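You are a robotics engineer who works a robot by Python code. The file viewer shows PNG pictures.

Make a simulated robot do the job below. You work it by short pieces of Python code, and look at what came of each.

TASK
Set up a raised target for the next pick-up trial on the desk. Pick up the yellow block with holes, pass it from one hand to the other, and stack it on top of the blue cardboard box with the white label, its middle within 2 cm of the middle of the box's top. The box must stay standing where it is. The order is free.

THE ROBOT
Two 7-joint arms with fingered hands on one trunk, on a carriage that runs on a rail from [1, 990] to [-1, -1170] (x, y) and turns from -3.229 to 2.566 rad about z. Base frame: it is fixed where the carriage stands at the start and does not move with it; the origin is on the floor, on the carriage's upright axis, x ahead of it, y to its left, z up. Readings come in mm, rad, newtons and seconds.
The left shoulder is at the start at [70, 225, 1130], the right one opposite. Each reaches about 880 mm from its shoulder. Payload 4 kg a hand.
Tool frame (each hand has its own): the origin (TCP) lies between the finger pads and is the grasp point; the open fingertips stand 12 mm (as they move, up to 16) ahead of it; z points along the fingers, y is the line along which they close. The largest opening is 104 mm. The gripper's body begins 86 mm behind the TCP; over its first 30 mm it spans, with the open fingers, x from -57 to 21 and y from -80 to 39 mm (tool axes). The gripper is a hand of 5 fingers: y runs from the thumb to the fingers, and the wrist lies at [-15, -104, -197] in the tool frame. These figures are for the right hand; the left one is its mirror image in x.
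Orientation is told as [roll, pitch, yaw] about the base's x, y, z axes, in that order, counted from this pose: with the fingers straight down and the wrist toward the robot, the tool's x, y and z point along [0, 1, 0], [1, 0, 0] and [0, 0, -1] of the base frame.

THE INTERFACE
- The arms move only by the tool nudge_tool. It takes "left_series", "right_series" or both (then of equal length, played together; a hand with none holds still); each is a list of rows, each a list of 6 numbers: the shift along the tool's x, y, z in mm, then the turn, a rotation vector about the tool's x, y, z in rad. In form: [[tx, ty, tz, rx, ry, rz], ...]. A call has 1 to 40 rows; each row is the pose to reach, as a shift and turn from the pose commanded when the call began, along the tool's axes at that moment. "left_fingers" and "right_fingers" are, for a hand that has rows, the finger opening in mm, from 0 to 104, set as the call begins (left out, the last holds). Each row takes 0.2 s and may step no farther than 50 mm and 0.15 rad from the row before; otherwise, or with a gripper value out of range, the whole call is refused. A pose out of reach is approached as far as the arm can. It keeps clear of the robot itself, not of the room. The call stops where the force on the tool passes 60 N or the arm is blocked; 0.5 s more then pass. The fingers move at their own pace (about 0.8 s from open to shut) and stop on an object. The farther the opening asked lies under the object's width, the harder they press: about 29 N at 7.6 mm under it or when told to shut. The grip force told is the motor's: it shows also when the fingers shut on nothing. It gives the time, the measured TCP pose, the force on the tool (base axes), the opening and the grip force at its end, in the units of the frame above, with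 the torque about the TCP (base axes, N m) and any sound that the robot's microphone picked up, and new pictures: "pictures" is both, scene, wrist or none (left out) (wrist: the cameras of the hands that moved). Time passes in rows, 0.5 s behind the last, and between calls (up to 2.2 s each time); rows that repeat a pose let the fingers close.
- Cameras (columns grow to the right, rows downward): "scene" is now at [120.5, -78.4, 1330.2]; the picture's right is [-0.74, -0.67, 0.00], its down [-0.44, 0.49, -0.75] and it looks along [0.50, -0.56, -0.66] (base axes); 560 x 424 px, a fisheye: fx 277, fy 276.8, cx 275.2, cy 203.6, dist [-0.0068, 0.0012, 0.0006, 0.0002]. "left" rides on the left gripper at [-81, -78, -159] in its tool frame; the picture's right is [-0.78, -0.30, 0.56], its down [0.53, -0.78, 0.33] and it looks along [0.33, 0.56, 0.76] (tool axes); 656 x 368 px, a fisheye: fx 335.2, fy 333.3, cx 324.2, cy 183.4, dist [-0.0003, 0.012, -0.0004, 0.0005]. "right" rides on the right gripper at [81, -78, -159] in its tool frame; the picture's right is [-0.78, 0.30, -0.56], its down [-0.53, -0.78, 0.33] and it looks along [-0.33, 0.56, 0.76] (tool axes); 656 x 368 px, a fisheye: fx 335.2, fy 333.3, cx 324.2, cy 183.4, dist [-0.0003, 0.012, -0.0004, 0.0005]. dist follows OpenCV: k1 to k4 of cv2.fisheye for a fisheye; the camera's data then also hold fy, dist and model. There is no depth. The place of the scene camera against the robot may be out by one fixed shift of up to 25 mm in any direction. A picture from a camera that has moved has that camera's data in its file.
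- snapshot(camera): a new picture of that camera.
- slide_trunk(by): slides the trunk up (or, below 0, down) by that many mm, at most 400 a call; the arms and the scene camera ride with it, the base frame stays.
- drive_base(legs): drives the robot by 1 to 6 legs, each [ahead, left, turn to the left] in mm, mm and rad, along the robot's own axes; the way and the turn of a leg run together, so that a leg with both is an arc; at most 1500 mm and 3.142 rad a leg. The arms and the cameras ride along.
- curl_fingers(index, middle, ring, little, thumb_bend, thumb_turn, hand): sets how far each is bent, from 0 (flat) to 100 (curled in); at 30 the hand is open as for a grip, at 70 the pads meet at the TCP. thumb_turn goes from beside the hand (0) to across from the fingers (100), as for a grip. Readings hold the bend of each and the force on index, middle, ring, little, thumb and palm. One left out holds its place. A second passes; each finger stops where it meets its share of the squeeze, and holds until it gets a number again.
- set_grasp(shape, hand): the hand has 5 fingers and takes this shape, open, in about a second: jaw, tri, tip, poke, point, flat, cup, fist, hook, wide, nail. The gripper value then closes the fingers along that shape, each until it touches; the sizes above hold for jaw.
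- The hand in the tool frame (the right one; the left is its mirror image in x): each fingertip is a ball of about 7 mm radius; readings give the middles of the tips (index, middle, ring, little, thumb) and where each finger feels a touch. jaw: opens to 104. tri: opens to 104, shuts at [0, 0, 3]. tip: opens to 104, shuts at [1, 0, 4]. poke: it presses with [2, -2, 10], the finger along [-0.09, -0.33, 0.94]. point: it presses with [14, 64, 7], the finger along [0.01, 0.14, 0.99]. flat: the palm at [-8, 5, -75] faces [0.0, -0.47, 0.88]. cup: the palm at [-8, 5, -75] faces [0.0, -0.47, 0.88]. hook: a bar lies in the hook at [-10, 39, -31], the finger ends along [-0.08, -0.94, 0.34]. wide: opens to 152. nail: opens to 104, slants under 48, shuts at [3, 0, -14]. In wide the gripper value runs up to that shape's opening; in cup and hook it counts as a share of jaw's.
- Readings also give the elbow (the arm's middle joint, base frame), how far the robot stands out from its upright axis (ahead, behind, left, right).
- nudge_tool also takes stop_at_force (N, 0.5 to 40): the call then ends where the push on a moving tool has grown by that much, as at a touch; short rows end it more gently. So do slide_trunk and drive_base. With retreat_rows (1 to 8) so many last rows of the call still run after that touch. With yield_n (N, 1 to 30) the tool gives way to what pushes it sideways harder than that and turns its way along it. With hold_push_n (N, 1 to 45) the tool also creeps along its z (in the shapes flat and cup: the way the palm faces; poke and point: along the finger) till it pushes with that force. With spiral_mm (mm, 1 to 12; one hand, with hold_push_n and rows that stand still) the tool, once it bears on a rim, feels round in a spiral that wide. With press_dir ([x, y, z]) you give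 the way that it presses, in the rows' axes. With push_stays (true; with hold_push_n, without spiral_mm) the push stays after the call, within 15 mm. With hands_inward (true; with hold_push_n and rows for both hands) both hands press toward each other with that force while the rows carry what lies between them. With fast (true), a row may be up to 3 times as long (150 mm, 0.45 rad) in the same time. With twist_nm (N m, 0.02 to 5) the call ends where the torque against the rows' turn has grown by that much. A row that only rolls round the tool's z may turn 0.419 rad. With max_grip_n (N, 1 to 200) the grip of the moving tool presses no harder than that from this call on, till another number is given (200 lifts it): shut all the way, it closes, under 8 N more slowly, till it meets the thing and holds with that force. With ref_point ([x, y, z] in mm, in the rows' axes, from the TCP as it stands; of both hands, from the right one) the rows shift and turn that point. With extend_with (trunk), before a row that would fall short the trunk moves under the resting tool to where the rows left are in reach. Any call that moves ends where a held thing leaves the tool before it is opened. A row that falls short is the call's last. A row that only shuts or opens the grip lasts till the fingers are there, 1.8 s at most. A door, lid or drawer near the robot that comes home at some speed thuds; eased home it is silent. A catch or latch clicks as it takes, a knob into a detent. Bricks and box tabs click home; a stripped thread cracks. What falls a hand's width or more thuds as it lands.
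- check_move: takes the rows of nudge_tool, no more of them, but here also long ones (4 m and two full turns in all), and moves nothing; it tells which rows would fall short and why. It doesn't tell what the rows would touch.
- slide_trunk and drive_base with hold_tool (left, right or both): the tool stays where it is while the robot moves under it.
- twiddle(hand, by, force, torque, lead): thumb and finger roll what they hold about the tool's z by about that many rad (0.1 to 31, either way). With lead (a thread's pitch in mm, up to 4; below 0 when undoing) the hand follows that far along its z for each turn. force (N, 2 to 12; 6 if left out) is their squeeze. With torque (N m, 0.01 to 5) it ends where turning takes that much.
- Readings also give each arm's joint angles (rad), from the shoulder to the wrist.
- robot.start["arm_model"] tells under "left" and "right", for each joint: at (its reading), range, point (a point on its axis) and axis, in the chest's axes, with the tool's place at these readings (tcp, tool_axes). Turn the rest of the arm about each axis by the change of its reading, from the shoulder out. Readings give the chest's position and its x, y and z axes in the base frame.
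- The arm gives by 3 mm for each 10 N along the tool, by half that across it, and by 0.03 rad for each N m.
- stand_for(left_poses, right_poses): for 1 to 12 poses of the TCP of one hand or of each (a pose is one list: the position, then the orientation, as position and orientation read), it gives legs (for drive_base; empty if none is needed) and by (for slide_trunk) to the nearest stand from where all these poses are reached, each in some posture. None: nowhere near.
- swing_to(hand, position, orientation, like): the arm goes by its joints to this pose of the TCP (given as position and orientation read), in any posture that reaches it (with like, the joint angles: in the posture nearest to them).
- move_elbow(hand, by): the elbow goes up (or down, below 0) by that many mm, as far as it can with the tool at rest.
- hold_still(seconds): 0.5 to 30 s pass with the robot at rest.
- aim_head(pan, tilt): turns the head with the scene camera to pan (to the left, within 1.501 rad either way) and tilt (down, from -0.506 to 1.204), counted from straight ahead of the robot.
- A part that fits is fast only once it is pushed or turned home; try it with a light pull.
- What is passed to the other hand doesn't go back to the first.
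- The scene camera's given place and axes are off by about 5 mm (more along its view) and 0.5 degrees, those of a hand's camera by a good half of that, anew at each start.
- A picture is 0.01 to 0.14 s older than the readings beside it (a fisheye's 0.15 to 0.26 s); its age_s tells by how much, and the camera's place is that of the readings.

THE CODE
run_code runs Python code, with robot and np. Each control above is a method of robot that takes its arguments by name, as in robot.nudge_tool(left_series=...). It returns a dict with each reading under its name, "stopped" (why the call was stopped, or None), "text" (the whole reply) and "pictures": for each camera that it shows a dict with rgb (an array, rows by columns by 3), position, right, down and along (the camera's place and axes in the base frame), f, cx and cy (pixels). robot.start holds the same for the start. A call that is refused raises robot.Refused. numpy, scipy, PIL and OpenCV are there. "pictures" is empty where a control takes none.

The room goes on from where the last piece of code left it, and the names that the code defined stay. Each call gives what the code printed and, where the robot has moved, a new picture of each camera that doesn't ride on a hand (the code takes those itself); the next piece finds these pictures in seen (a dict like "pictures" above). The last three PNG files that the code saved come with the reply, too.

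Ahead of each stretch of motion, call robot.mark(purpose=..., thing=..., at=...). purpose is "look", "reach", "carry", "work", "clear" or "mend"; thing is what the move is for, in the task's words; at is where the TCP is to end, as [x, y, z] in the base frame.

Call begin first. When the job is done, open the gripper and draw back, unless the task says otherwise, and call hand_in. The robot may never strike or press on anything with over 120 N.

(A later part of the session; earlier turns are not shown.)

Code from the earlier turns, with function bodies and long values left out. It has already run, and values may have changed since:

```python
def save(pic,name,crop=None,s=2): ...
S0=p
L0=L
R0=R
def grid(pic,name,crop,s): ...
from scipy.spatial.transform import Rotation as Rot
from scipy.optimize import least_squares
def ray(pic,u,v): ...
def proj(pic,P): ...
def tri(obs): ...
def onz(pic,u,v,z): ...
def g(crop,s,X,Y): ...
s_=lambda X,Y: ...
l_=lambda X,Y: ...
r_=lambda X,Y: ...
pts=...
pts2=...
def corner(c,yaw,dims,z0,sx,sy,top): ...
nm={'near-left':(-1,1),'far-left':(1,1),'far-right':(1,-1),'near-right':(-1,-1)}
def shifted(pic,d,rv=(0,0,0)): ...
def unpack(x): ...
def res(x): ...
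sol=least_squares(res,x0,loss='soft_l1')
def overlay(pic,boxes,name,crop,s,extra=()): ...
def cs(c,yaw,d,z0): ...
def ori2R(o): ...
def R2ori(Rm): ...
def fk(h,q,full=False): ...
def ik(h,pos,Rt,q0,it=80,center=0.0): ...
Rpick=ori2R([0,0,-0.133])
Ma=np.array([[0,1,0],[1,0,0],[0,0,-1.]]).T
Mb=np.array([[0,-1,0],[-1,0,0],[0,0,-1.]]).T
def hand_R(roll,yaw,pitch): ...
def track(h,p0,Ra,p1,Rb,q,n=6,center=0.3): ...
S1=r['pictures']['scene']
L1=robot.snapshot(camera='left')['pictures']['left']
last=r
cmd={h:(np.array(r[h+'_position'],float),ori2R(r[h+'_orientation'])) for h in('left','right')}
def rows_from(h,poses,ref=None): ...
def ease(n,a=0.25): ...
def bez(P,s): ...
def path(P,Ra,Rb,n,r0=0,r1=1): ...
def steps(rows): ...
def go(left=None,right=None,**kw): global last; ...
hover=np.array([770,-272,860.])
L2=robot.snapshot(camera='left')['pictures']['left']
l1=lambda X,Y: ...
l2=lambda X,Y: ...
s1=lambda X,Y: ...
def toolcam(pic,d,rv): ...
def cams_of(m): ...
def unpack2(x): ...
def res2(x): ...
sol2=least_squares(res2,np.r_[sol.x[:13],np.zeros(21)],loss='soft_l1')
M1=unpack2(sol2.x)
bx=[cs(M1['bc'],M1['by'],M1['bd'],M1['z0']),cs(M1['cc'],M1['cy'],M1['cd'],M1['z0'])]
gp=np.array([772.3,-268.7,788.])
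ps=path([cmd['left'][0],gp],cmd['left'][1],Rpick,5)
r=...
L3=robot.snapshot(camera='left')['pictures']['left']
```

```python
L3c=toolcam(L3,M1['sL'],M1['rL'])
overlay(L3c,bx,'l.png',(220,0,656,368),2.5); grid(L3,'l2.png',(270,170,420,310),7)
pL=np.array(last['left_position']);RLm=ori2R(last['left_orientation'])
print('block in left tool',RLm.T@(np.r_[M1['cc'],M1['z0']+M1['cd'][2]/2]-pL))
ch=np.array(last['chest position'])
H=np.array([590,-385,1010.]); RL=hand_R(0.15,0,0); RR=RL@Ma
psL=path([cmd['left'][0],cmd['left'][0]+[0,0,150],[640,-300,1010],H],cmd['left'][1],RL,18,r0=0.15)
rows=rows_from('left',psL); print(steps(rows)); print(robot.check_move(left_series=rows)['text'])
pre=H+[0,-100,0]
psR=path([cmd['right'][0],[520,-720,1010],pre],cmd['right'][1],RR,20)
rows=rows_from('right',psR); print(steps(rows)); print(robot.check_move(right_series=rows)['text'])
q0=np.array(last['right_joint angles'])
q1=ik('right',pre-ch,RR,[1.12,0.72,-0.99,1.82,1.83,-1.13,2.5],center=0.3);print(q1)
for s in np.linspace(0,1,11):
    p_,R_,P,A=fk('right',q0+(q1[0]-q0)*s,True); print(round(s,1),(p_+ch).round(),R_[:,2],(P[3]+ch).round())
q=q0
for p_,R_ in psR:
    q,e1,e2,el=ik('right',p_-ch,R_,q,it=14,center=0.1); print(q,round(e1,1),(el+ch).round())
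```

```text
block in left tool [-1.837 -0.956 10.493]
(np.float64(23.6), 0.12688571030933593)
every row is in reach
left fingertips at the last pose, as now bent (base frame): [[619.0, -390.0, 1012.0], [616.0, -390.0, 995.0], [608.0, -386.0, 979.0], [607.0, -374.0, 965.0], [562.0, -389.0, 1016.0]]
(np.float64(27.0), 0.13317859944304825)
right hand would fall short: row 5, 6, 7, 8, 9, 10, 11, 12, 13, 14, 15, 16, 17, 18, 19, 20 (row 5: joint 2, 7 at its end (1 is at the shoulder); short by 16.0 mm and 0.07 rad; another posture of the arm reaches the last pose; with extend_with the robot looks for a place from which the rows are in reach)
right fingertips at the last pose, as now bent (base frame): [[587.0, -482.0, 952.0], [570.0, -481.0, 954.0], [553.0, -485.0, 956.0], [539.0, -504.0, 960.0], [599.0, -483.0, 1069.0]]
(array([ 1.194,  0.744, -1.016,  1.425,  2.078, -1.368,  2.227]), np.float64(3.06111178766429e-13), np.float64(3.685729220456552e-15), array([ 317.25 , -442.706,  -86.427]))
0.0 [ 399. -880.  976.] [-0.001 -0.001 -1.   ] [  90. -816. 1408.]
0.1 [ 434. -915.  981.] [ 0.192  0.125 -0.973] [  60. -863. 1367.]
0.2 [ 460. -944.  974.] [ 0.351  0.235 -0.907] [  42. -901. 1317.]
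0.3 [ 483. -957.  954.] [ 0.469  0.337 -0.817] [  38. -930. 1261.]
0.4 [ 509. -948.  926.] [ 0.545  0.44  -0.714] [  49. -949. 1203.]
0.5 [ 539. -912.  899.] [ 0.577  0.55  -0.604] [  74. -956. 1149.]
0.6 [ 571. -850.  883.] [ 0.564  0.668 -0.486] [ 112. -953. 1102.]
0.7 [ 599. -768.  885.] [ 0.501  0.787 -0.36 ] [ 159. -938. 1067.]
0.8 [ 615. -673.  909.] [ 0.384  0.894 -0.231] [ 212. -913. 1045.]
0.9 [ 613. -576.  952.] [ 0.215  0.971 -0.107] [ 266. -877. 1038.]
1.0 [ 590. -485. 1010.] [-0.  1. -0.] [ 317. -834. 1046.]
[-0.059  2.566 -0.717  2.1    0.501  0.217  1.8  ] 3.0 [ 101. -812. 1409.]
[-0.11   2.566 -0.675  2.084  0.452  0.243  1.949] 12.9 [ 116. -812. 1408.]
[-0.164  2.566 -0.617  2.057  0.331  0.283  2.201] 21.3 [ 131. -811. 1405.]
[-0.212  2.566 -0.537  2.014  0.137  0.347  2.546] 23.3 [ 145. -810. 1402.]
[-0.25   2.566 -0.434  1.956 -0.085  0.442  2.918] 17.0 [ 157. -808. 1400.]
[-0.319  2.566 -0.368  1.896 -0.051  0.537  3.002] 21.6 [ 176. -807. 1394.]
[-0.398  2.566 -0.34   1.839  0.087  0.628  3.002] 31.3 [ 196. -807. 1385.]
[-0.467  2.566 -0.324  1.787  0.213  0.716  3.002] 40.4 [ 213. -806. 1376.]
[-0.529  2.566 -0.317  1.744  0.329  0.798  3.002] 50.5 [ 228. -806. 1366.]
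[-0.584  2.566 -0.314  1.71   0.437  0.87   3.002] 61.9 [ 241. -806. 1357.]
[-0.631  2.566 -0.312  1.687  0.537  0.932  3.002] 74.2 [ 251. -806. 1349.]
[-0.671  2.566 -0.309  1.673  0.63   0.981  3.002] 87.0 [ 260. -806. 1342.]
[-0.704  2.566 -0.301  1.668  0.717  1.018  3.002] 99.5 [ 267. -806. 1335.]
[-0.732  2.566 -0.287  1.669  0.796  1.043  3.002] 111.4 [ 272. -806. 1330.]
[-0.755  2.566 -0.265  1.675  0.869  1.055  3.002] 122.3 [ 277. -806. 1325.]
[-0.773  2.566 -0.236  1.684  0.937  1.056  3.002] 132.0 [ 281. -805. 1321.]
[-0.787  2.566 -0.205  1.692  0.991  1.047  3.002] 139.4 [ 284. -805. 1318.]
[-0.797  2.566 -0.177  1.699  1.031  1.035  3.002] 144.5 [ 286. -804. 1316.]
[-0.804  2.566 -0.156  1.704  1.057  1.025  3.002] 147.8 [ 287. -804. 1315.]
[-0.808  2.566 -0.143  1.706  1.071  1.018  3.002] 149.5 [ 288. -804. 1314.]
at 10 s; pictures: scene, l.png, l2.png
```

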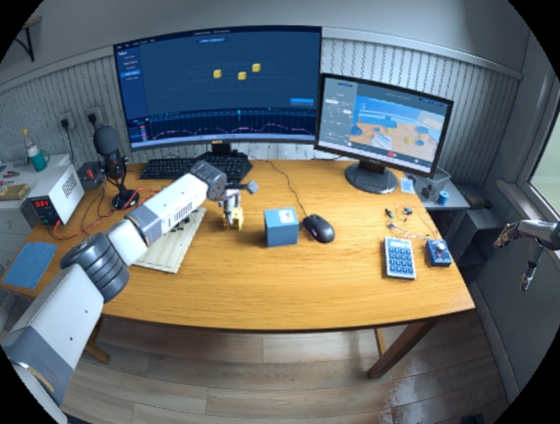

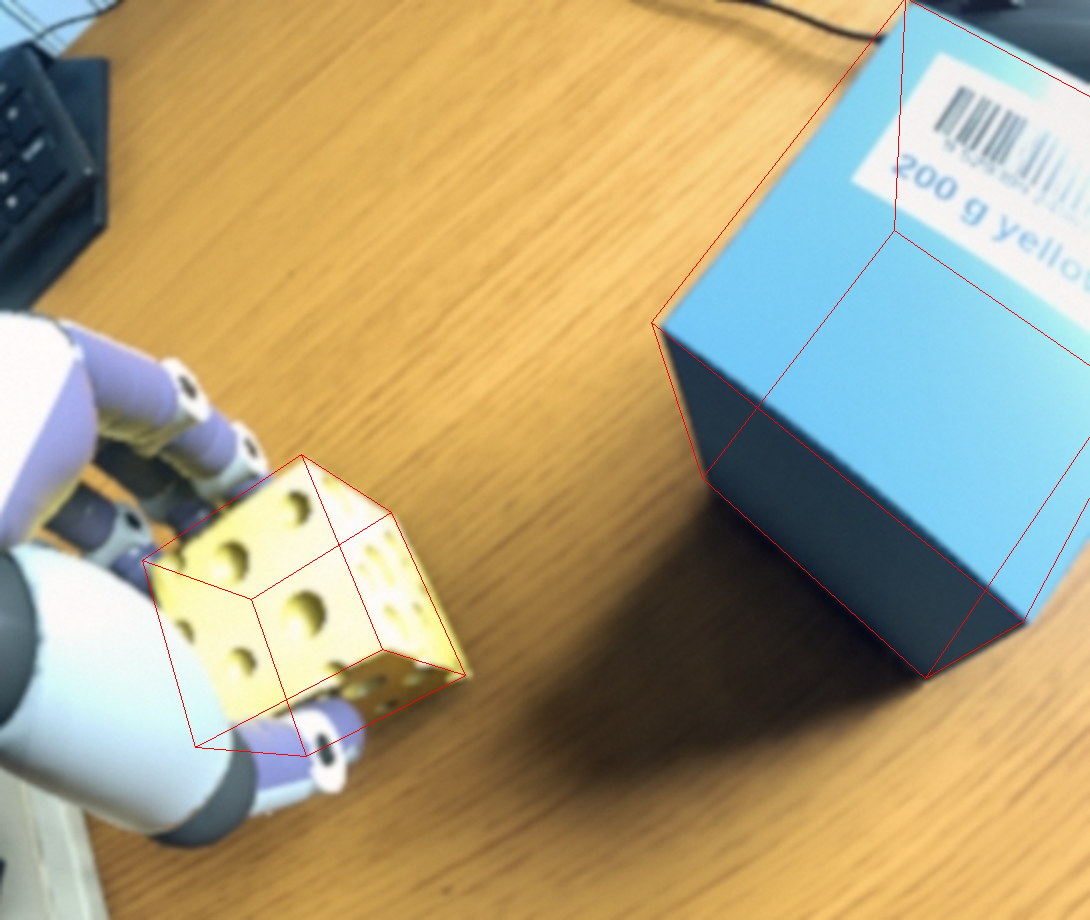

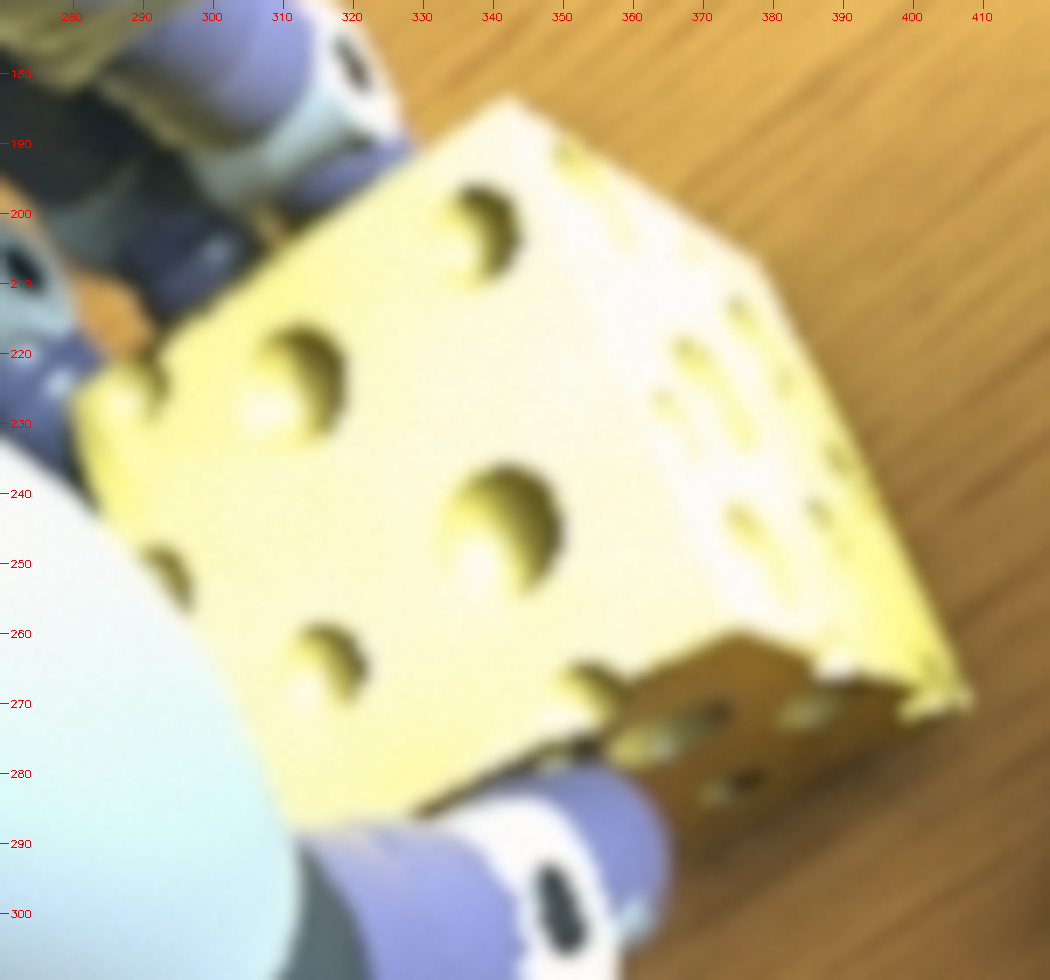

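```python
np.set_printoptions(precision=2)
def nullscan(h,pos,Rt,q,n=14,step=0.2):
    out=[]
    for sg in(1,-1):
        qq=q.copy(); prev=None
        for i in range(n):
            p_,R_,P,A=fk(h,qq,True); J=np.vstack([np.cross(A,p_-P).T/300,A.T]); nv=np.linalg.svd(J)[2][-1]
            if prev is None: nv=nv*sg*np.sign(nv[0])
            elif nv@prev<0: nv=-nv
            prev=nv; qq,e1,e2,el=ik(h,pos,Rt,qq+step*nv)
            if e1>1 or e2>0.01: break
            out.append((sg*(i+1),qq.copy(),el))
    return sorted(out,key=lambda t:t[0])
for Hz in(1010,1060):
    pre_=np.array([580,-485,Hz])
    qq=ik('right',pre_-ch,RR,q1[0],center=0.3)[0]
    for i,q,el in nullscan('right',pre_-ch,RR,qq,n=9,step=0.25):
        T=np.array([fk('right',q0+(q-q0)*s)[0]+ch for s in np.linspace(0,1,21)])
        d=pre_-T[0]; d/=np.linalg.norm(d); dev=np.linalg.norm((T-T[0])-np.outer((T-T[0])@d,d),axis=1).max()
        print(Hz,i,q,(el+ch).round(),'minz',T[:,2].min().round(),'dev',dev.round(),'trav',np.abs(q-q0).sum().round(1))
```

```text
1010 -9 [ 0.82  0.23 -0.07  1.47  1.36 -2.01  2.34] [ 326. -691.  921.] minz 922.0 dev 187.0 trav 8.1
1010 -8 [ 0.82  0.23 -0.07  1.47  1.36 -2.01  2.34] [ 326. -691.  921.] minz 922.0 dev 187.0 trav 8.1
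1010 -7 [ 0.82  0.23 -0.07  1.47  1.36 -2.01  2.34] [ 326. -691.  921.] minz 922.0 dev 187.0 trav 8.1
1010 -6 [ 0.82  0.25 -0.1   1.47  1.39 -1.98  2.35] [ 325. -699.  923.] minz 920.0 dev 186.0 trav 8.1
1010 -5 [ 0.84  0.36 -0.23  1.47  1.52 -1.86  2.36] [ 321. -732.  934.] minz 911.0 dev 182.0 trav 7.9
1010 -4 [ 0.88  0.47 -0.38  1.47  1.64 -1.75  2.36] [ 318. -763.  951.] minz 904.0 dev 179.0 trav 7.7
1010 -3 [ 0.93  0.56 -0.53  1.47  1.76 -1.63  2.35] [ 315. -790.  972.] minz 898.0 dev 176.0 trav 7.5
1010 -2 [ 1.    0.65 -0.69  1.47  1.87 -1.53  2.32] [ 313. -811.  996.] minz 893.0 dev 173.0 trav 7.3
1010 -1 [ 1.09  0.72 -0.85  1.47  1.98 -1.43  2.29] [ 311. -828. 1021.] minz 889.0 dev 170.0 trav 7.3
1010 1 [ 1.29  0.81 -1.2   1.47  2.19 -1.27  2.19] [ 310. -849. 1072.] minz 878.0 dev 167.0 trav 7.8
1010 2 [ 1.41  0.83 -1.37  1.47  2.3  -1.21  2.14] [ 311. -854. 1097.] minz 871.0 dev 167.0 trav 8.0
1010 3 [ 1.52  0.84 -1.54  1.47  2.41 -1.15  2.08] [ 311. -856. 1121.] minz 863.0 dev 167.0 trav 8.3
1010 4 [ 1.63  0.84 -1.72  1.47  2.52 -1.1   2.01] [ 312. -855. 1145.] minz 854.0 dev 168.0 trav 8.6
1010 5 [ 1.74  0.82 -1.88  1.47  2.64 -1.06  1.93] [ 313. -851. 1168.] minz 844.0 dev 171.0 trav 8.9
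1010 6 [ 1.84  0.79 -2.05  1.47  2.77 -1.02  1.84] [ 315. -845. 1192.] minz 834.0 dev 175.0 trav 9.2
1010 7 [ 1.91  0.76 -2.15  1.47  2.86 -1.    1.78] [ 316. -838. 1208.] minz 825.0 dev 178.0 trav 9.4
1010 8 [ 1.91  0.76 -2.15  1.47  2.86 -1.    1.78] [ 316. -838. 1208.] minz 825.0 dev 178.0 trav 9.4
1010 9 [ 1.91  0.76 -2.15  1.47  2.86 -1.    1.78] [ 316. -838. 1208.] minz 825.0 dev 178.0 trav 9.4
1060 -9 [ 0.92  0.26 -0.11  1.47  1.45 -2.01  2.44] [ 344. -703.  950.] minz 952.0 dev 188.0 trav 8.4
1060 -8 [ 0.92  0.26 -0.11  1.47  1.45 -2.01  2.44] [ 344. -703.  950.] minz 952.0 dev 188.0 trav 8.4
1060 -7 [ 0.92  0.26 -0.11  1.47  1.45 -2.01  2.44] [ 344. -703.  950.] minz 952.0 dev 188.0 trav 8.4
1060 -6 [ 0.92  0.26 -0.11  1.47  1.45 -2.01  2.44] [ 344. -703.  950.] minz 952.0 dev 188.0 trav 8.4
1060 -5 [ 0.95  0.37 -0.25  1.47  1.57 -1.89  2.45] [ 339. -736.  962.] minz 942.0 dev 184.0 trav 8.2
1060 -4 [ 0.98  0.48 -0.39  1.47  1.7  -1.77  2.44] [ 334. -766.  979.] minz 935.0 dev 181.0 trav 7.9
1060 -3 [ 1.04  0.57 -0.55  1.47  1.81 -1.66  2.42] [ 329. -792. 1000.] minz 928.0 dev 177.0 trav 7.7
1060 -2 [ 1.11  0.66 -0.71  1.47  1.92 -1.56  2.39] [ 325. -813. 1023.] minz 922.0 dev 174.0 trav 7.5
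1060 -1 [ 1.2   0.72 -0.87  1.47  2.03 -1.47  2.35] [ 321. -830. 1049.] minz 916.0 dev 171.0 trav 7.6
1060 1 [ 1.41  0.81 -1.22  1.47  2.24 -1.31  2.25] [ 315. -849. 1099.] minz 903.0 dev 167.0 trav 8.1
1060 2 [ 1.52  0.83 -1.39  1.47  2.35 -1.25  2.19] [ 313. -854. 1124.] minz 895.0 dev 166.0 trav 8.3
1060 3 [ 1.63  0.84 -1.57  1.47  2.46 -1.19  2.13] [ 311. -855. 1148.] minz 886.0 dev 166.0 trav 8.6
1060 4 [ 1.75  0.83 -1.74  1.47  2.57 -1.15  2.06] [ 310. -854. 1172.] minz 876.0 dev 166.0 trav 8.9
1060 5 [ 1.86  0.81 -1.91  1.47  2.69 -1.11  1.98] [ 309. -850. 1196.] minz 864.0 dev 169.0 trav 9.2
1060 6 [ 1.96  0.78 -2.07  1.47  2.81 -1.07  1.9 ] [ 308. -843. 1219.] minz 852.0 dev 174.0 trav 9.5
1060 7 [ 1.99  0.77 -2.13  1.47  2.86 -1.07  1.86] [ 308. -839. 1228.] minz 847.0 dev 176.0 trav 9.6
1060 8 [ 1.99  0.77 -2.13  1.47  2.86 -1.07  1.86] [ 308. -839. 1228.] minz 847.0 dev 176.0 trav 9.6
1060 9 [ 1.99  0.77 -2.13  1.47  2.86 -1.07  1.86] [ 308. -839. 1228.] minz 847.0 dev 176.0 trav 9.6
at 10 s; pictures: none, as the robot has not moved
```

```python
H=np.array([590,-385,1020.]); pre=H+[0,-105,0]
qq=ik('right',pre-ch,RR,q1[0],center=0.3)[0]
def jpath(qa,qb,n,zfloor=True,shrink=1.0):
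    out=[]
    pa=fk('right',qa)[0]+ch; pb=fk('right',qb)[0]+ch
    for s in ease(n):
        p_,R_=fk('right',qa+(qb-qa)*s); p_=p_+ch; lin=pa+(pb-pa)*s
        p_=lin+(p_-lin)*shrink
        if zfloor: p_[2]=lin[2]
        out.append((p_,R_))
    return out
for zf,sh in((False,1),(True,1),(True,0.6),(True,0.0)):
    ps=jpath(q0,qq,20,zf,sh); rows=rows_from('right',ps); print(zf,sh,steps(rows),robot.check_move(right_series=rows)['text'].split('\n')[0])
for i,q,el in nullscan('right',cmd['right'][0]-ch,cmd['right'][1],q0,n=16,step=0.3): print(i,q,(el+ch).round())
```

```text
False 1 (np.float64(64.4), 0.22129856146543292) right hand would fall short: row 18, 19, 20 (row 18: joint 1, 5 at its end (1 is at the shoulder); short by 10.0 mm and 0.035 rad; another posture of the arm reaches the last pose; with extend_with the robot looks for a place from which the rows are in reach)
True 1 (np.float64(59.2), 0.22129856146543292) right hand would fall short: row 11, 12, 13, 14, 15, 16, 17, 18, 19, 20 (row 11: joint 2, 7 at its end (1 is at the shoulder); short by 36.0 mm and 0.175 rad; another posture of the arm reaches the last pose; with extend_with the robot looks for a place from which the rows are in reach)
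True 0.6 (np.float64(45.8), 0.22129856146543292) right hand would fall short: row 19, 20 (row 19: joint 1, 5 at its end (1 is at the shoulder); short by 7.0 mm and 0.035 rad; another posture of the arm reaches the last pose; with extend_with the robot looks for a place from which the rows are in reach)
True 0.0 (np.float64(26.6), 0.22129856146543292) every row is in reach
1 [ 0.01  2.52 -0.74  2.11  0.29  0.19  1.93] [  82. -824. 1402.]
2 [ 0.04  2.5  -0.73  2.11  0.07  0.18  2.14] [  75. -831. 1397.]
3 [ 0.07  2.47 -0.73  2.11 -0.14  0.18  2.34] [  68. -838. 1391.]
4 [ 0.1   2.44 -0.72  2.11 -0.36  0.19  2.54] [  60. -845. 1385.]
5 [ 0.13  2.41 -0.72  2.11 -0.58  0.21  2.74] [  52. -852. 1377.]
6 [ 0.18  2.37 -0.72  2.11 -0.8   0.25  2.93] [  42. -862. 1367.]
7 [ 0.2   2.35 -0.72  2.11 -0.88  0.27  3.  ] [  38. -866. 1361.]
8 [ 0.2   2.35 -0.72  2.11 -0.88  0.27  3.  ] [  38. -866. 1361.]
9 [ 0.2   2.35 -0.72  2.11 -0.88  0.27  3.  ] [  38. -866. 1361.]
10 [ 0.2   2.35 -0.72  2.11 -0.88  0.27  3.  ] [  38. -866. 1361.]
11 [ 0.2   2.35 -0.72  2.11 -0.88  0.27  3.  ] [  38. -866. 1361.]
12 [ 0.2   2.35 -0.72  2.11 -0.88  0.27  3.  ] [  38. -866. 1361.]
13 [ 0.2   2.35 -0.72  2.11 -0.88  0.27  3.  ] [  38. -866. 1361.]
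14 [ 0.2   2.35 -0.72  2.11 -0.88  0.27  3.  ] [  38. -866. 1361.]
15 [ 0.2   2.35 -0.72  2.11 -0.88  0.27  3.  ] [  38. -866. 1361.]
16 [ 0.2   2.35 -0.72  2.11 -0.88  0.27  3.  ] [  38. -866. 1361.]
at 10 s; pictures: scene
```

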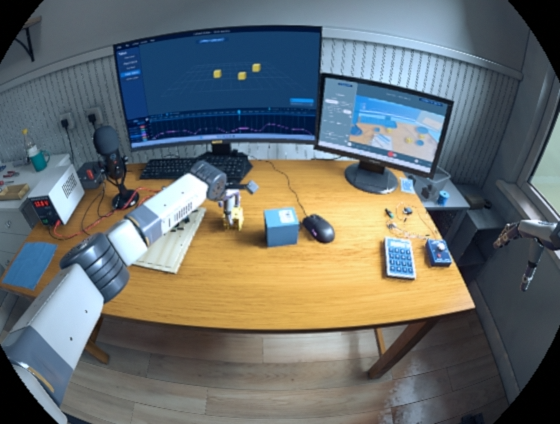

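```python
H=np.array([590,-385,1010.]); pre=H+[0,-110,0]
for opt,Mx,roll in(('b',Mb,1.57),('b',Mb,1.35),('b',Mb,1.75),('a',Ma,-0.3),('a',Ma,-0.6)):
    RL=hand_R(roll,0,0); RR=RL@Mx
    qq=ik('right',pre-ch,RR,[0.6,0.65,-0.65,1.8,1.2,-0.6,1.48],center=0.3)[0]
    T=np.array([fk('right',q0+(qq-q0)*s)[0]+ch for s in np.linspace(0,1,21)])
    d=pre-T[0]; d/=np.linalg.norm(d); dev=np.linalg.norm((T-T[0])-np.outer((T-T[0])@d,d),axis=1).max()
    print(opt,roll,qq,'minz',T[:,2].min().round(),'dev',dev.round())
    tail=path([pre,H],RR,RR,2)+path([H,[700,-420,1000],[716,-413,868]],RR,ori2R([0,0,0.1]),12)
    for nme,ps in(('direct',path([cmd['right'][0],pre],cmd['right'][1],RR,18)),('joint',jpath(q0,qq,18,True,0.0)),('joint.5',jpath(q0,qq,18,True,0.5))):
        rows=rows_from('right',ps+tail); print('   ',nme,steps(rows[:18]),robot.check_move(right_series=rows)['text'].split('\n')[0][:230])
    psL=path([cmd['left'][0],cmd['left'][0]+[0,0,150],[640,-300,1010],H],cmd['left'][1],RL,20,r0=0.15)
    rows=rows_from('left',psL); print('    left',steps(rows),robot.check_move(left_series=rows)['text'].split('\n')[0][:200])
```

```text
b 1.57 [ 0.42  0.56 -0.28  1.79  1.65 -0.67  0.73] minz 910.0 dev 114.0
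    direct (np.float64(29.2), 0.1065042931785365) right hand would fall short: row 20, 21, 22, 23, 24, 25, 26, 27, 28, 29, 30, 31, 32 (row 20: joint 1, 2 at its end (1 is at the shoulder); short by 43.0 mm and 0.0 rad; another posture of the arm reaches the last pose; with extend
    joint (np.float64(29.2), 0.13762090066603067) every row is in reach
    joint.5 (np.float64(34.1), 0.13762090066603067) right hand would fall short: row 14, 15, 16, 17, 18, 19, 20, 21, 22, 23, 24, 25, 26, 27, 28, 29, 30, 31, 32 (row 14: joint 1, 7 at its end (1 is at the shoulder); short by 22.0 mm and 0.105 rad; another posture of the arm reaches 
    left (np.float64(21.2), 0.1559541177602917) every row is in reach
b 1.35 [ 0.37  0.43 -0.17  1.74  1.77 -0.73  0.35] minz 904.0 dev 122.0
    direct (np.float64(29.2), 0.10733471140022365) right hand would fall short: row 19, 20, 21, 22, 23, 24, 25, 26, 27, 28, 29, 30, 31, 32 (row 19: joint 1, 2 at its end (1 is at the shoulder); short by 28.0 mm and 0.0 rad; another posture of the arm reaches the last pose; with ex
    joint (np.float64(29.2), 0.1454218870879391) every row is in reach
    joint.5 (np.float64(33.9), 0.1454218870879391) right hand would fall short: row 13, 14, 15, 16, 17, 18, 19, 20, 21, 22, 23, 24, 25, 26, 27, 28, 29, 30, 31, 32 (row 13: joint 1, 7 at its end (1 is at the shoulder); short by 6.0 mm and 0.035 rad; another posture of the arm reach
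    left (np.float64(21.2), 0.14677471941135245) every row is in reach
b 1.75 [ 0.48  0.66 -0.38  1.81  1.59 -0.67  1.03] minz 915.0 dev 110.0
    direct (np.float64(29.2), 0.10704111604288605) right hand would fall short: row 20, 21, 22, 23, 24, 25, 26, 27, 28, 29, 30, 31, 32 (row 20: joint 1, 2 at its end (1 is at the shoulder); short by 19.0 mm and 0.0 rad; another posture of the arm reaches the last pose; with extend
    joint (np.float64(29.2), 0.13542001355129765) every row is in reach
    joint.5 (np.float64(34.9), 0.13542001355129765) right hand would fall short: row 14, 15, 16, 17, 18, 19, 20, 21, 22, 23, 24, 25, 26, 27, 28, 29, 30, 31, 32 (row 14: joint 1, 7 at its end (1 is at the shoulder); short by 7.0 mm and 0.035 rad; another posture of the arm reaches t
    left (np.float64(21.2), 0.16390618140208177) every row is in reach
a -0.3 [ 1.    0.81 -0.82  1.63  1.83 -1.17  2.  ] minz 910.0 dev 146.0
    direct (np.float64(29.2), 0.1308761280181523) right hand would fall short: row 7, 8, 9, 10, 11, 12, 13, 14, 15, 16, 17, 18, 19, 20, 21, 22, 23, 24, 25, 26, 27, 28, 29, 30, 31, 32 (row 7: joint 2, 7 at its end (1 is at the shoulder); short by 31.0 mm and 0.14 rad; another post
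    joint (np.float64(29.2), 0.1978150504281543) every row is in reach
    joint.5 (np.float64(43.3), 0.1978150504281543) right hand would fall short: row 20, 22, 23, 24, 25, 26, 27, 28, 29, 30, 31, 32 (row 20: joint 1, 5 at its end (1 is at the shoulder); short by 37.0 mm and 0.017 rad; another posture of the arm reaches the last pose; with extend_w
    left (np.float64(21.2), 0.11326858097188236) every row is in reach
a -0.6 [ 0.85  0.81 -0.68  1.73  1.68 -1.02  1.83] minz 919.0 dev 131.0
    direct (np.float64(29.2), 0.1213539072832735) right hand would fall short: row 10, 11, 12, 13, 14, 15, 16, 17, 18, 19, 20, 21, 22, 23, 24, 25, 26, 27, 28, 29, 30, 31, 32 (row 10: joint 2, 7 at its end (1 is at the shoulder); short by 21.0 mm and 0.087 rad; another posture of 
    joint (np.float64(29.2), 0.1705937501758981) every row is in reach
    joint.5 (np.float64(40.6), 0.1705937501758981) right hand would fall short: row 18, 19, 20, 23, 24, 25, 26, 27, 28, 29, 30, 31, 32 (row 18: joint 1, 5 at its end (1 is at the shoulder); short by 5.0 mm and 0.017 rad; another posture of the arm reaches the last pose; with exten
    left (np.float64(21.2), 0.1166146223834206) every row is in reach
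at 10 s; pictures: scene
```

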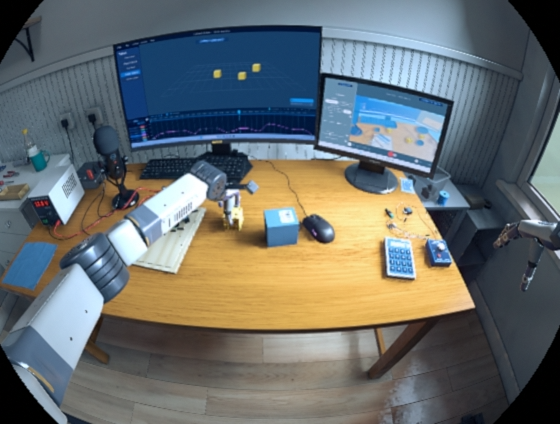

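```python
H=np.array([585,-385,1040.]); RL=hand_R(1.5,0,0); RR=RL@Mb
pre=H+[0,-110,0]
qq=ik('right',pre-ch,RR,[0.6,0.65,-0.65,1.8,1.2,-0.6,1.48],center=0.3)[0]
for i,q,el in nullscan('right',pre-ch,RR,qq,n=6,step=0.25):
    T=np.array([fk('right',q0+(q-q0)*s)[0]+ch for s in np.linspace(0,1,21)])
    d=pre-T[0]; d/=np.linalg.norm(d); dev=np.linalg.norm((T-T[0])-np.outer((T-T[0])@d,d),axis=1).max()
    print(i,q,(el+ch).round(),'minz',T[:,2].min().round(),'dev',dev.round(),'trav',np.abs(q-q0).sum().round(1))
p0=cmd['left'][0]
psL=path([p0,p0+[0,0,160],[650,-310,1030],H],cmd['left'][1],RL,22,r0=0.12)
rows=rows_from('left',psL); print(steps(rows)); c=robot.check_move(left_series=rows)['text']; print(c)
for p_,R_ in psL[::2]: print(p_.round(),R_[:,2])
if 'every row' in c and steps(rows)[1]<0.15:
    robot.mark(purpose='carry',thing='yellow block with holes',at=list(H))
    r=go(left=psL)
    L4=robot.snapshot(camera='left')['pictures']['left']; S4=robot.snapshot(camera='scene')['pictures']['scene']
    grid(L4,'l2.png',(270,170,420,310),7); save(S4,'a.png',(140,60,400,260),4)
```

```text
-6 [ 0.51 -0.22  0.44  1.83  1.09 -1.5   0.55] [ 249. -549.  851.] minz 955.0 dev 131.0 trav 8.2
-5 [ 0.46 -0.1   0.32  1.83  1.18 -1.37  0.61] [ 238. -589.  838.] minz 949.0 dev 124.0 trav 7.8
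-4 [ 0.43  0.04  0.2   1.83  1.27 -1.23  0.66] [ 228. -632.  831.] minz 941.0 dev 121.0 trav 7.5
-3 [ 0.41  0.17  0.09  1.83  1.36 -1.09  0.7 ] [ 220. -676.  833.] minz 933.0 dev 119.0 trav 7.1
-2 [ 0.4   0.31 -0.03  1.83  1.45 -0.94  0.72] [ 215. -720.  842.] minz 928.0 dev 118.0 trav 6.8
-1 [ 0.42  0.45 -0.15  1.83  1.55 -0.8   0.74] [ 212. -760.  859.] minz 925.0 dev 116.0 trav 6.5
1 [ 0.49  0.69 -0.4   1.83  1.77 -0.54  0.7 ] [ 213. -826.  905.] minz 925.0 dev 110.0 trav 6.0
2 [ 0.56  0.78 -0.52  1.83  1.9  -0.43  0.64] [ 215. -848.  930.] minz 927.0 dev 107.0 trav 6.0
3 [ 0.62  0.85 -0.64  1.83  2.05 -0.35  0.55] [ 219. -863.  952.] minz 928.0 dev 105.0 trav 6.0
4 [ 0.69  0.9  -0.75  1.83  2.21 -0.29  0.43] [ 222. -874.  971.] minz 929.0 dev 104.0 trav 6.1
5 [ 0.75  0.94 -0.84  1.83  2.38 -0.25  0.3 ] [ 225. -881.  985.] minz 929.0 dev 103.0 trav 6.5
6 [ 0.8   0.96 -0.92  1.83  2.55 -0.22  0.15] [ 227. -886.  998.] minz 928.0 dev 103.0 trav 6.9
(np.float64(20.4), 0.13431700150292442)
every row is in reach
left fingertips at the last pose, as now bent (base frame): [[592.0, -390.0, 1012.0], [575.0, -390.0, 1011.0], [558.0, -386.0, 1016.0], [543.0, -374.0, 1014.0], [583.0, -389.0, 1069.0]]
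[ 772. -269.  793.] [ 0.  0. -1.]
[ 771. -269.  814.] [ 0.  0. -1.]
[ 766. -271.  850.] [-0.07 -0.07 -1.  ]
[ 754. -276.  888.] [-0.2  -0.23 -0.95]
[ 737. -283.  925.] [-0.29 -0.41 -0.87]
[ 714. -293.  957.] [-0.34 -0.58 -0.74]
[ 688. -307.  985.] [-0.34 -0.73 -0.59]
[ 659. -324. 1008.] [-0.3  -0.86 -0.42]
[ 628. -345. 1026.] [-0.2  -0.95 -0.24]
[ 603. -367. 1036.] [-0.09 -0.99 -0.1 ]
[ 588. -381. 1039.] [-0.02 -1.   -0.02]
t: 15.0
left_position: [583.6, -384.6, 1040.3]
left_orientation: [-1.584, 1.5, -0.013]
left_force: [0.4, 0.2, 0.0]
left_ft_torque: [0.01, 0.01, 0.0]
left_width: 42.5
left_grasp_force: 12.0
left_shape: jaw
left_bend: [54.0, 53.0, 57.0, 59.0, 55.0, 100.0]
left_finger forces: [6.8, 4.9, 1.2, 0.0, 11.2, 0.0]
left_fingertips: [[-6.3, 28.6, 3.8], [11.1, 28.8, 3.6], [27.7, 24.7, -0.6], [42.0, 24.2, -12.1], [0.1, -30.4, 3.5]]
left_touch: [[-6.3, 24.3, 4.2], [10.6, 24.4, 4.0], [22.5, 24.1, 0.1], -, [-0.5, -25.3, 2.8]]
left_joint angles: [0.962, 0.401, -0.541, 1.58, 1.538, -1.518, 2.379]
left_elbow: [338.2, -42.6, 964.0]
right_position: [399.9, -880.0, 975.8]
right_orientation: [0.0, 0.001, 0.0]
right_force: [0.3, 0.3, -0.1]
right_ft_torque: [-0.02, 0.0, -0.01]
right_width: 103.6
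right_grasp_force: 0.1
right_shape: jaw
right_bend: [30.0, 30.0, 30.0, 30.0, 30.0, 97.0]
right_finger forces: [0.0, 0.0, 0.1, 0.0, 0.1, 0.1]
right_fingertips: [[5.9, 58.6, 3.2], [-11.4, 58.7, 4.2], [-27.6, 59.0, 0.1], [-42.6, 56.6, -19.0], [0.4, -59.1, 2.9]]
right_joint angles: [-0.021, 2.553, -0.745, 2.108, 0.508, 0.204, 1.733]
right_elbow: [91.0, -816.0, 1406.0]
left joints allow a turn about the tool's z of: [1.571, -1.396]
trunk travel left (down, up): [-625.0, 315.0]
robot x, y, heading: [-0.3, -388.3, 0.002]
stands out: [617.0, 228.0, 1602.0, 999.0]
chest position: [-0.3, -391.0, 1132.3]
chest axes: [[1.0, 0.0001, 0.0001], [-0.0001, 1.0, 0.0], [-0.0001, 0.0, 1.0]]
head pan, tilt: [-0.002, 0.681]
at 15 s; pictures: scene, l2.png, a.png
```

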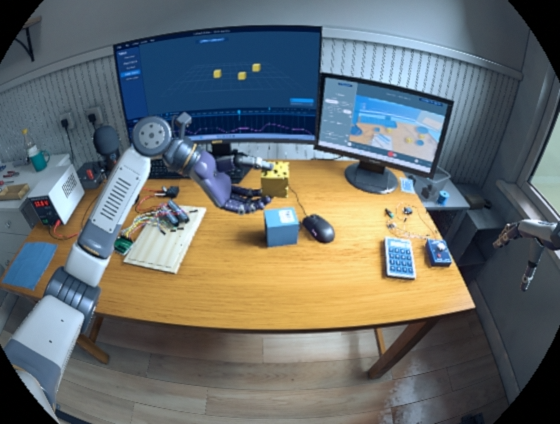

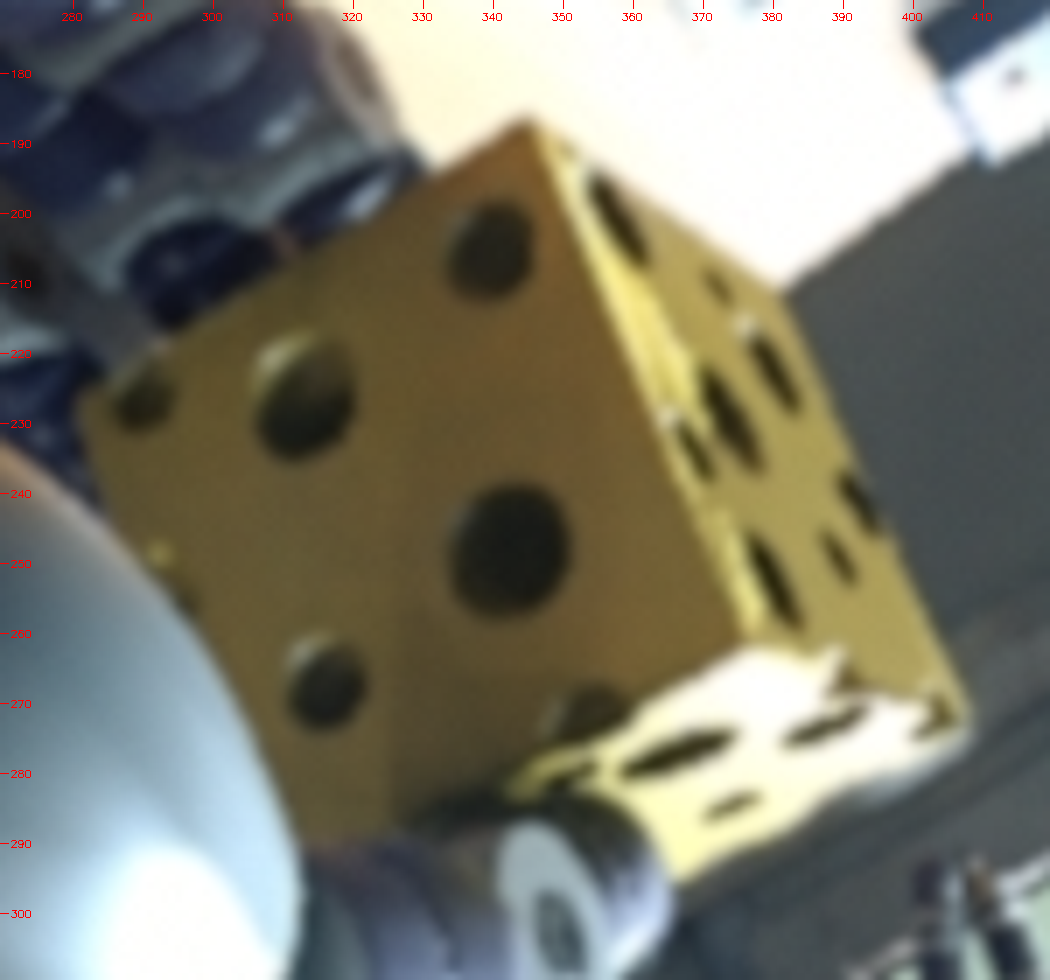

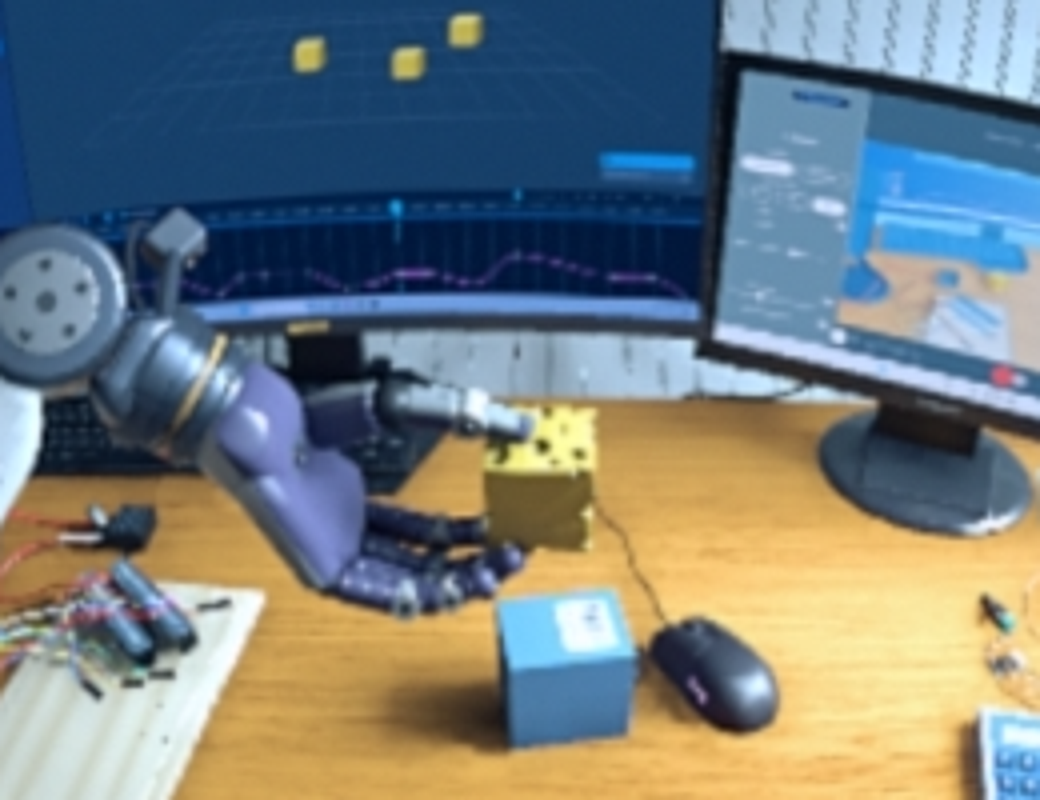

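```python
pL=np.array(last['left_position']);RLm=ori2R(last['left_orientation'])
L4c=toolcam(L4,M1['sL'],M1['rL'])
obs=[((-1,1,-1),(526,114)),((1,1,-1),(72,400)),((-1,-1,-1),(752,646)),((-1,1,1),(785,292)),((-1,-1,1),(972,722))]
hs=np.array([48.5,48.5,47.5])/2
def resb(x):
    Rb=Rot.from_rotvec(x[3:6]).as_matrix(); r=[]
    for sg,(X,Y) in obs: r+=list((proj(L4c,pL+RLm@(x[:3]+Rb@(hs*sg)))-g((270,170),7,X,Y))/0.8)
    r+=[(x[1]+0.4)/0.7,(x[0]+1.8)/1.0]
    return np.array(r)
sb=least_squares(resb,[-2,0,10,0,0,0]); print(sb.x,sb.fun)
Bc=pL+RLm@sb.x[:3]; RB=RLm@Rot.from_rotvec(sb.x[3:]).as_matrix(); print(Bc,RB)
RR=RL@Mb
pre=Bc+RR@np.array([-3,0,-105.])
qq=ik('right',pre-ch,RR,[0.45,0.56,-0.28,1.83,1.65,-0.67,0.73],center=0.0)[0]
T=np.array([fk('right',q0+(qq-q0)*s)[0]+ch for s in np.linspace(0,1,21)]); print(pre,qq,T[:,2].min())
robot.mark(purpose='reach',thing='yellow block with holes, from the left hand',at=list(map(float,Bc+RR@np.array([-3,0,-10.]))))
try:
    r=robot.swing_to(hand='right',position=list(map(float,pre)),orientation=list(map(float,R2ori(RR))),like=list(map(float,qq))); last=r; print(r['text'])
    cmd['right']=(pre,RR)
    R5=robot.snapshot(camera='right')['pictures']['right']; S5=robot.snapshot(camera='scene')['pictures']['scene']
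    def cube(c,Rm): return [c+Rm@(hs*[(i&1)*2-1,(i>>1&1)*2-1,(i>>2)*2-1]) for i in range(8)]
    overlay(toolcam(R5,M1['sR'],M1['rR']),[cube(Bc,RB)],'r.png',(150,140,430,368),4); save(S5,'a.png',(160,80,460,300),3.5)
except robot.Refused as e: print('refused',e)
```

```text
[-1.38 -1.2  13.02  0.02  0.02 -0.  ] [ 0.58 -0.47  1.59  0.29 -0.69 -0.27 -1.8  -1.41  0.22  1.1  -1.15  0.42]
[ 584.89 -397.62 1041.61] [[-1.    0.07 -0.02]
 [ 0.02 -0.02 -1.  ]
 [-0.07 -1.    0.02]]
[ 585.1  -502.62 1038.62] [ 0.44  0.58 -0.25  1.82  1.68 -0.68  0.71] 924.8329614356477
t: 18.5
left_position: [583.5, -385.1, 1040.6]
left_orientation: [-1.577, 1.498, -0.008]
left_force: [0.5, 0.3, 0.0]
left_ft_torque: [0.01, -0.01, 0.0]
left_width: 42.5
left_grasp_force: 12.1
left_shape: jaw
left_bend: [54.0, 53.0, 57.0, 59.0, 55.0, 100.0]
left_finger forces: [6.7, 4.8, 1.7, 0.1, 11.5, 0.0]
left_fingertips: [[-5.5, 27.9, 4.3], [12.1, 28.7, 3.7], [28.3, 23.8, 0.9], [42.0, 24.2, -12.1], [0.1, -30.4, 3.5]]
left_touch: [[-5.3, 23.8, 4.1], [12.2, 24.0, 4.4], [21.8, 24.0, -0.4], -, [0.2, -23.9, 3.1]]
left_joint angles: [0.976, 0.412, -0.559, 1.578, 1.552, -1.506, 2.381]
left_elbow: [342.4, -41.0, 966.0]
right_position: [584.6, -502.2, 1036.8]
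right_orientation: [1.566, -0.071, -0.002]
right_force: [-1.6, -0.5, -0.9]
right_ft_torque: [0.01, 0.0, -0.03]
right_width: 103.5
right_grasp_force: 0.0
right_shape: jaw
right_bend: [30.0, 30.0, 30.0, 30.0, 30.0, 97.0]
right_finger forces: [0.1, 0.0, 0.0, 0.0, 0.0, 0.0]
right_fingertips: [[5.9, 58.6, 3.2], [-11.4, 58.7, 4.2], [-27.6, 59.0, 0.1], [-42.6, 56.6, -19.0], [0.4, -59.1, 2.9]]
right_joint angles: [1.271, 1.07, -1.531, 1.827, 0.757, 0.267, 2.117]
right_elbow: [243.0, -905.9, 1081.2]
trunk travel left (down, up): [-625.0, 315.0]
robot x, y, heading: [-0.3, -388.3, 0.002]
stands out: [662.0, 228.0, 1602.0, 999.0]
chest position: [-0.5, -391.9, 1128.7]
chest axes: [[1.0, 0.0, 0.0002], [0.0, 1.0, 0.0001], [-0.0002, -0.0001, 1.0]]
head pan, tilt: [-0.002, 0.681]
at 18 s; pictures: scene, r.png, a.png
```

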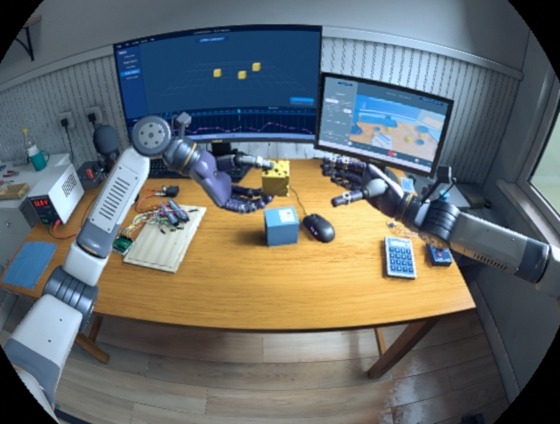

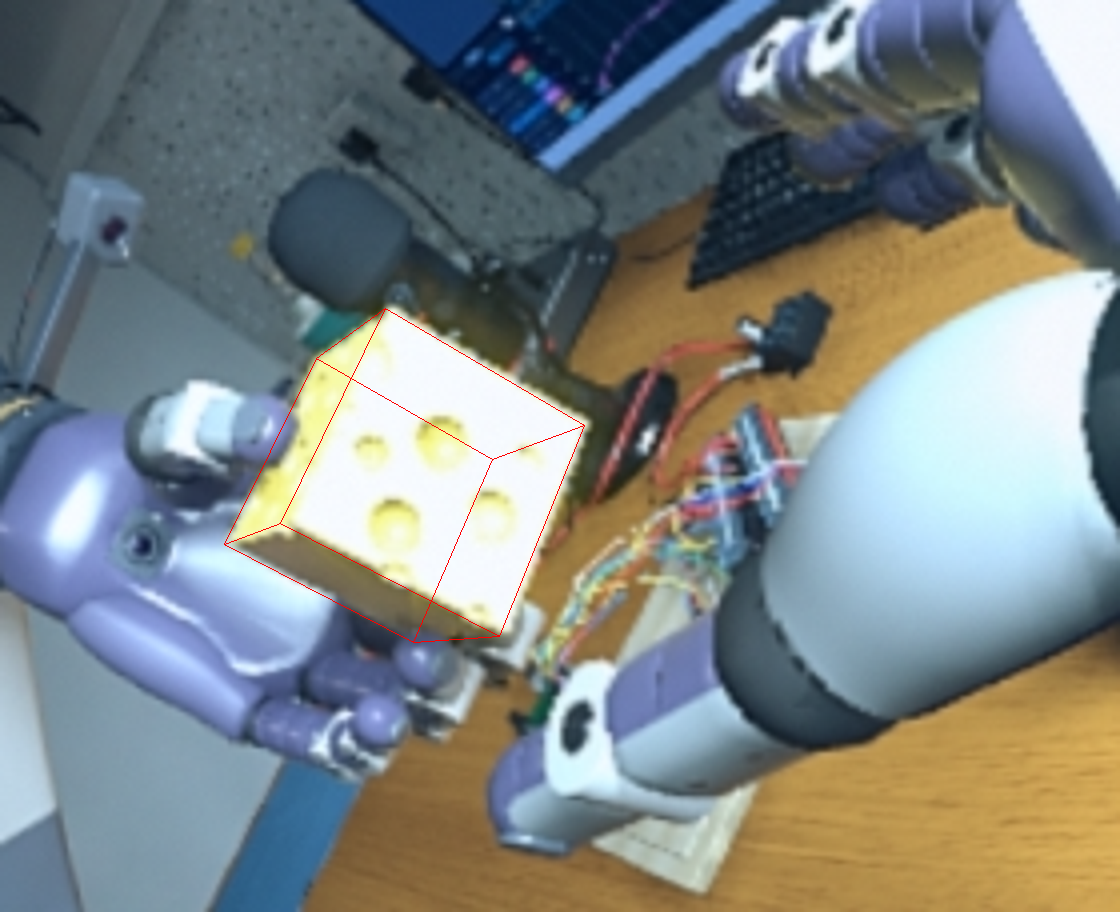

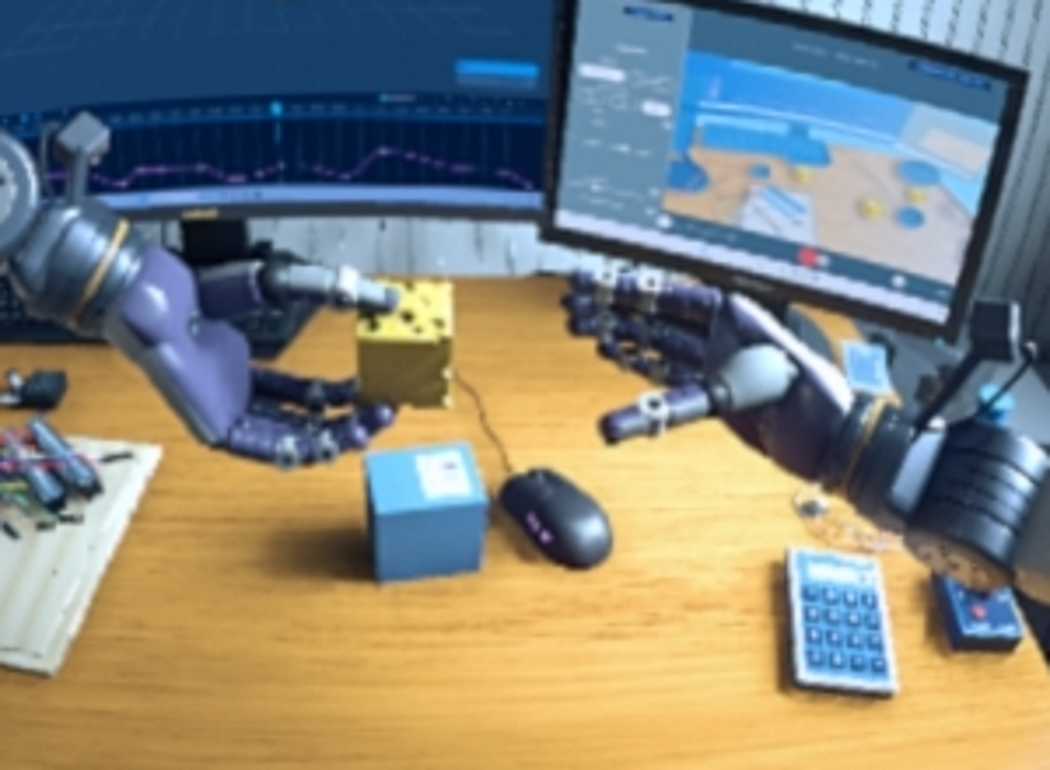

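```python
RG=RL@Rot.from_rotvec(sb.x[3:]*0.6).as_matrix()@Mb
gR=Bc+RG@np.array([-3.5,0,-9.])+[0,0,0.5]
ps=path([cmd['right'][0],gR],cmd['right'][1],RG,6,r1=0.6)
tail=path([gR,[690,-425,1020],[716,-413,868]],RG,ori2R([0,0,0.1]),16)
c=robot.check_move(right_series=rows_from('right',ps+tail))['text']; print(c)
if 'every row' in c:
    robot.mark(purpose='reach',thing='yellow block with holes, from the left hand',at=list(map(float,gR)))
    r=go(right=ps,right_fingers=80)
    pR=np.array(r['right_position']);RRm=ori2R(r['right_orientation']); pL=np.array(r['left_position']);RLm=ori2R(r['left_orientation'])
    Bc=pL+RLm@sb.x[:3]; print('block in right',RRm.T@(Bc-pR))
    R6=robot.snapshot(camera='right')['pictures']['right']; S6=robot.snapshot(camera='scene')['pictures']['scene']; L6=robot.snapshot(camera='left')['pictures']['left']
    overlay(toolcam(R6,M1['sR'],M1['rR']),[cube(Bc,RB)],'r.png',(170,100,450,368),3.5); save(S6,'a.png',(200,120,360,240),6); save(L6,'l.png',(210,100,490,368),3.5)
```

```text
every row is in reach
right fingertips at the last pose, as now bent (base frame): [[773.0, -401.0, 865.0], [776.0, -418.0, 864.0], [778.0, -435.0, 868.0], [777.0, -450.0, 887.0], [657.0, -419.0, 866.0]]
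t: 20.1
left_position: [584.1, -386.2, 1040.4]
left_orientation: [-1.577, 1.5, -0.008]
left_force: [0.1, 0.3, -0.5]
left_ft_torque: [0.04, -0.03, -0.02]
left_width: 42.6
left_grasp_force: 12.5
left_shape: jaw
left_bend: [54.0, 54.0, 58.0, 59.0, 55.0, 100.0]
left_finger forces: [7.2, 4.5, 1.9, 0.0, 11.5, 0.1]
left_fingertips: [[-5.1, 28.7, 3.8], [11.4, 28.0, 5.0], [28.1, 23.2, -0.1], [42.0, 24.2, -12.1], [-1.1, -30.4, 2.8]]
left_touch: [[-5.1, 24.5, 4.3], [11.2, 23.8, 4.4], [22.4, 23.5, -0.3], -, [-1.2, -25.5, 3.1]]
left_joint angles: [0.974, 0.412, -0.559, 1.578, 1.552, -1.506, 2.381]
left_elbow: [340.1, -39.5, 966.5]
right_position: [585.7, -408.9, 1039.5]
right_orientation: [1.559, -0.073, -0.007]
right_force: [-0.4, -0.5, -0.7]
right_ft_torque: [0.01, -0.01, 0.0]
right_width: 82.1
right_grasp_force: 0.1
right_shape: jaw
right_bend: [39.0, 39.0, 39.0, 40.0, 38.0, 99.0]
right_finger forces: [0.0, 0.0, 0.0, 0.0, 0.0, 0.1]
right_fingertips: [[5.7, 47.0, 4.3], [-10.4, 46.6, 3.8], [-26.9, 46.9, 0.3], [-43.4, 49.3, -15.1], [-0.6, -47.6, 4.4]]
right_joint angles: [0.967, 0.819, -1.127, 1.868, 0.805, -0.065, 1.881]
right_elbow: [278.8, -849.5, 999.1]
right joints allow a turn about the tool's z of: [2.967, -6.283]
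trunk travel left (down, up): [-625.0, 315.0]
robot x, y, heading: [-0.3, -388.3, 0.002]
stands out: [659.0, 228.0, 1602.0, 999.0]
chest position: [-0.3, -391.9, 1128.7]
chest axes: [[1.0, 0.0, 0.0], [0.0, 1.0, 0.0001], [0.0, -0.0001, 1.0]]
head pan, tilt: [-0.002, 0.681]
block in right [ 2.34 -0.24  9.65]
at 20 s; pictures: scene, r.png, a.png, l.png
```

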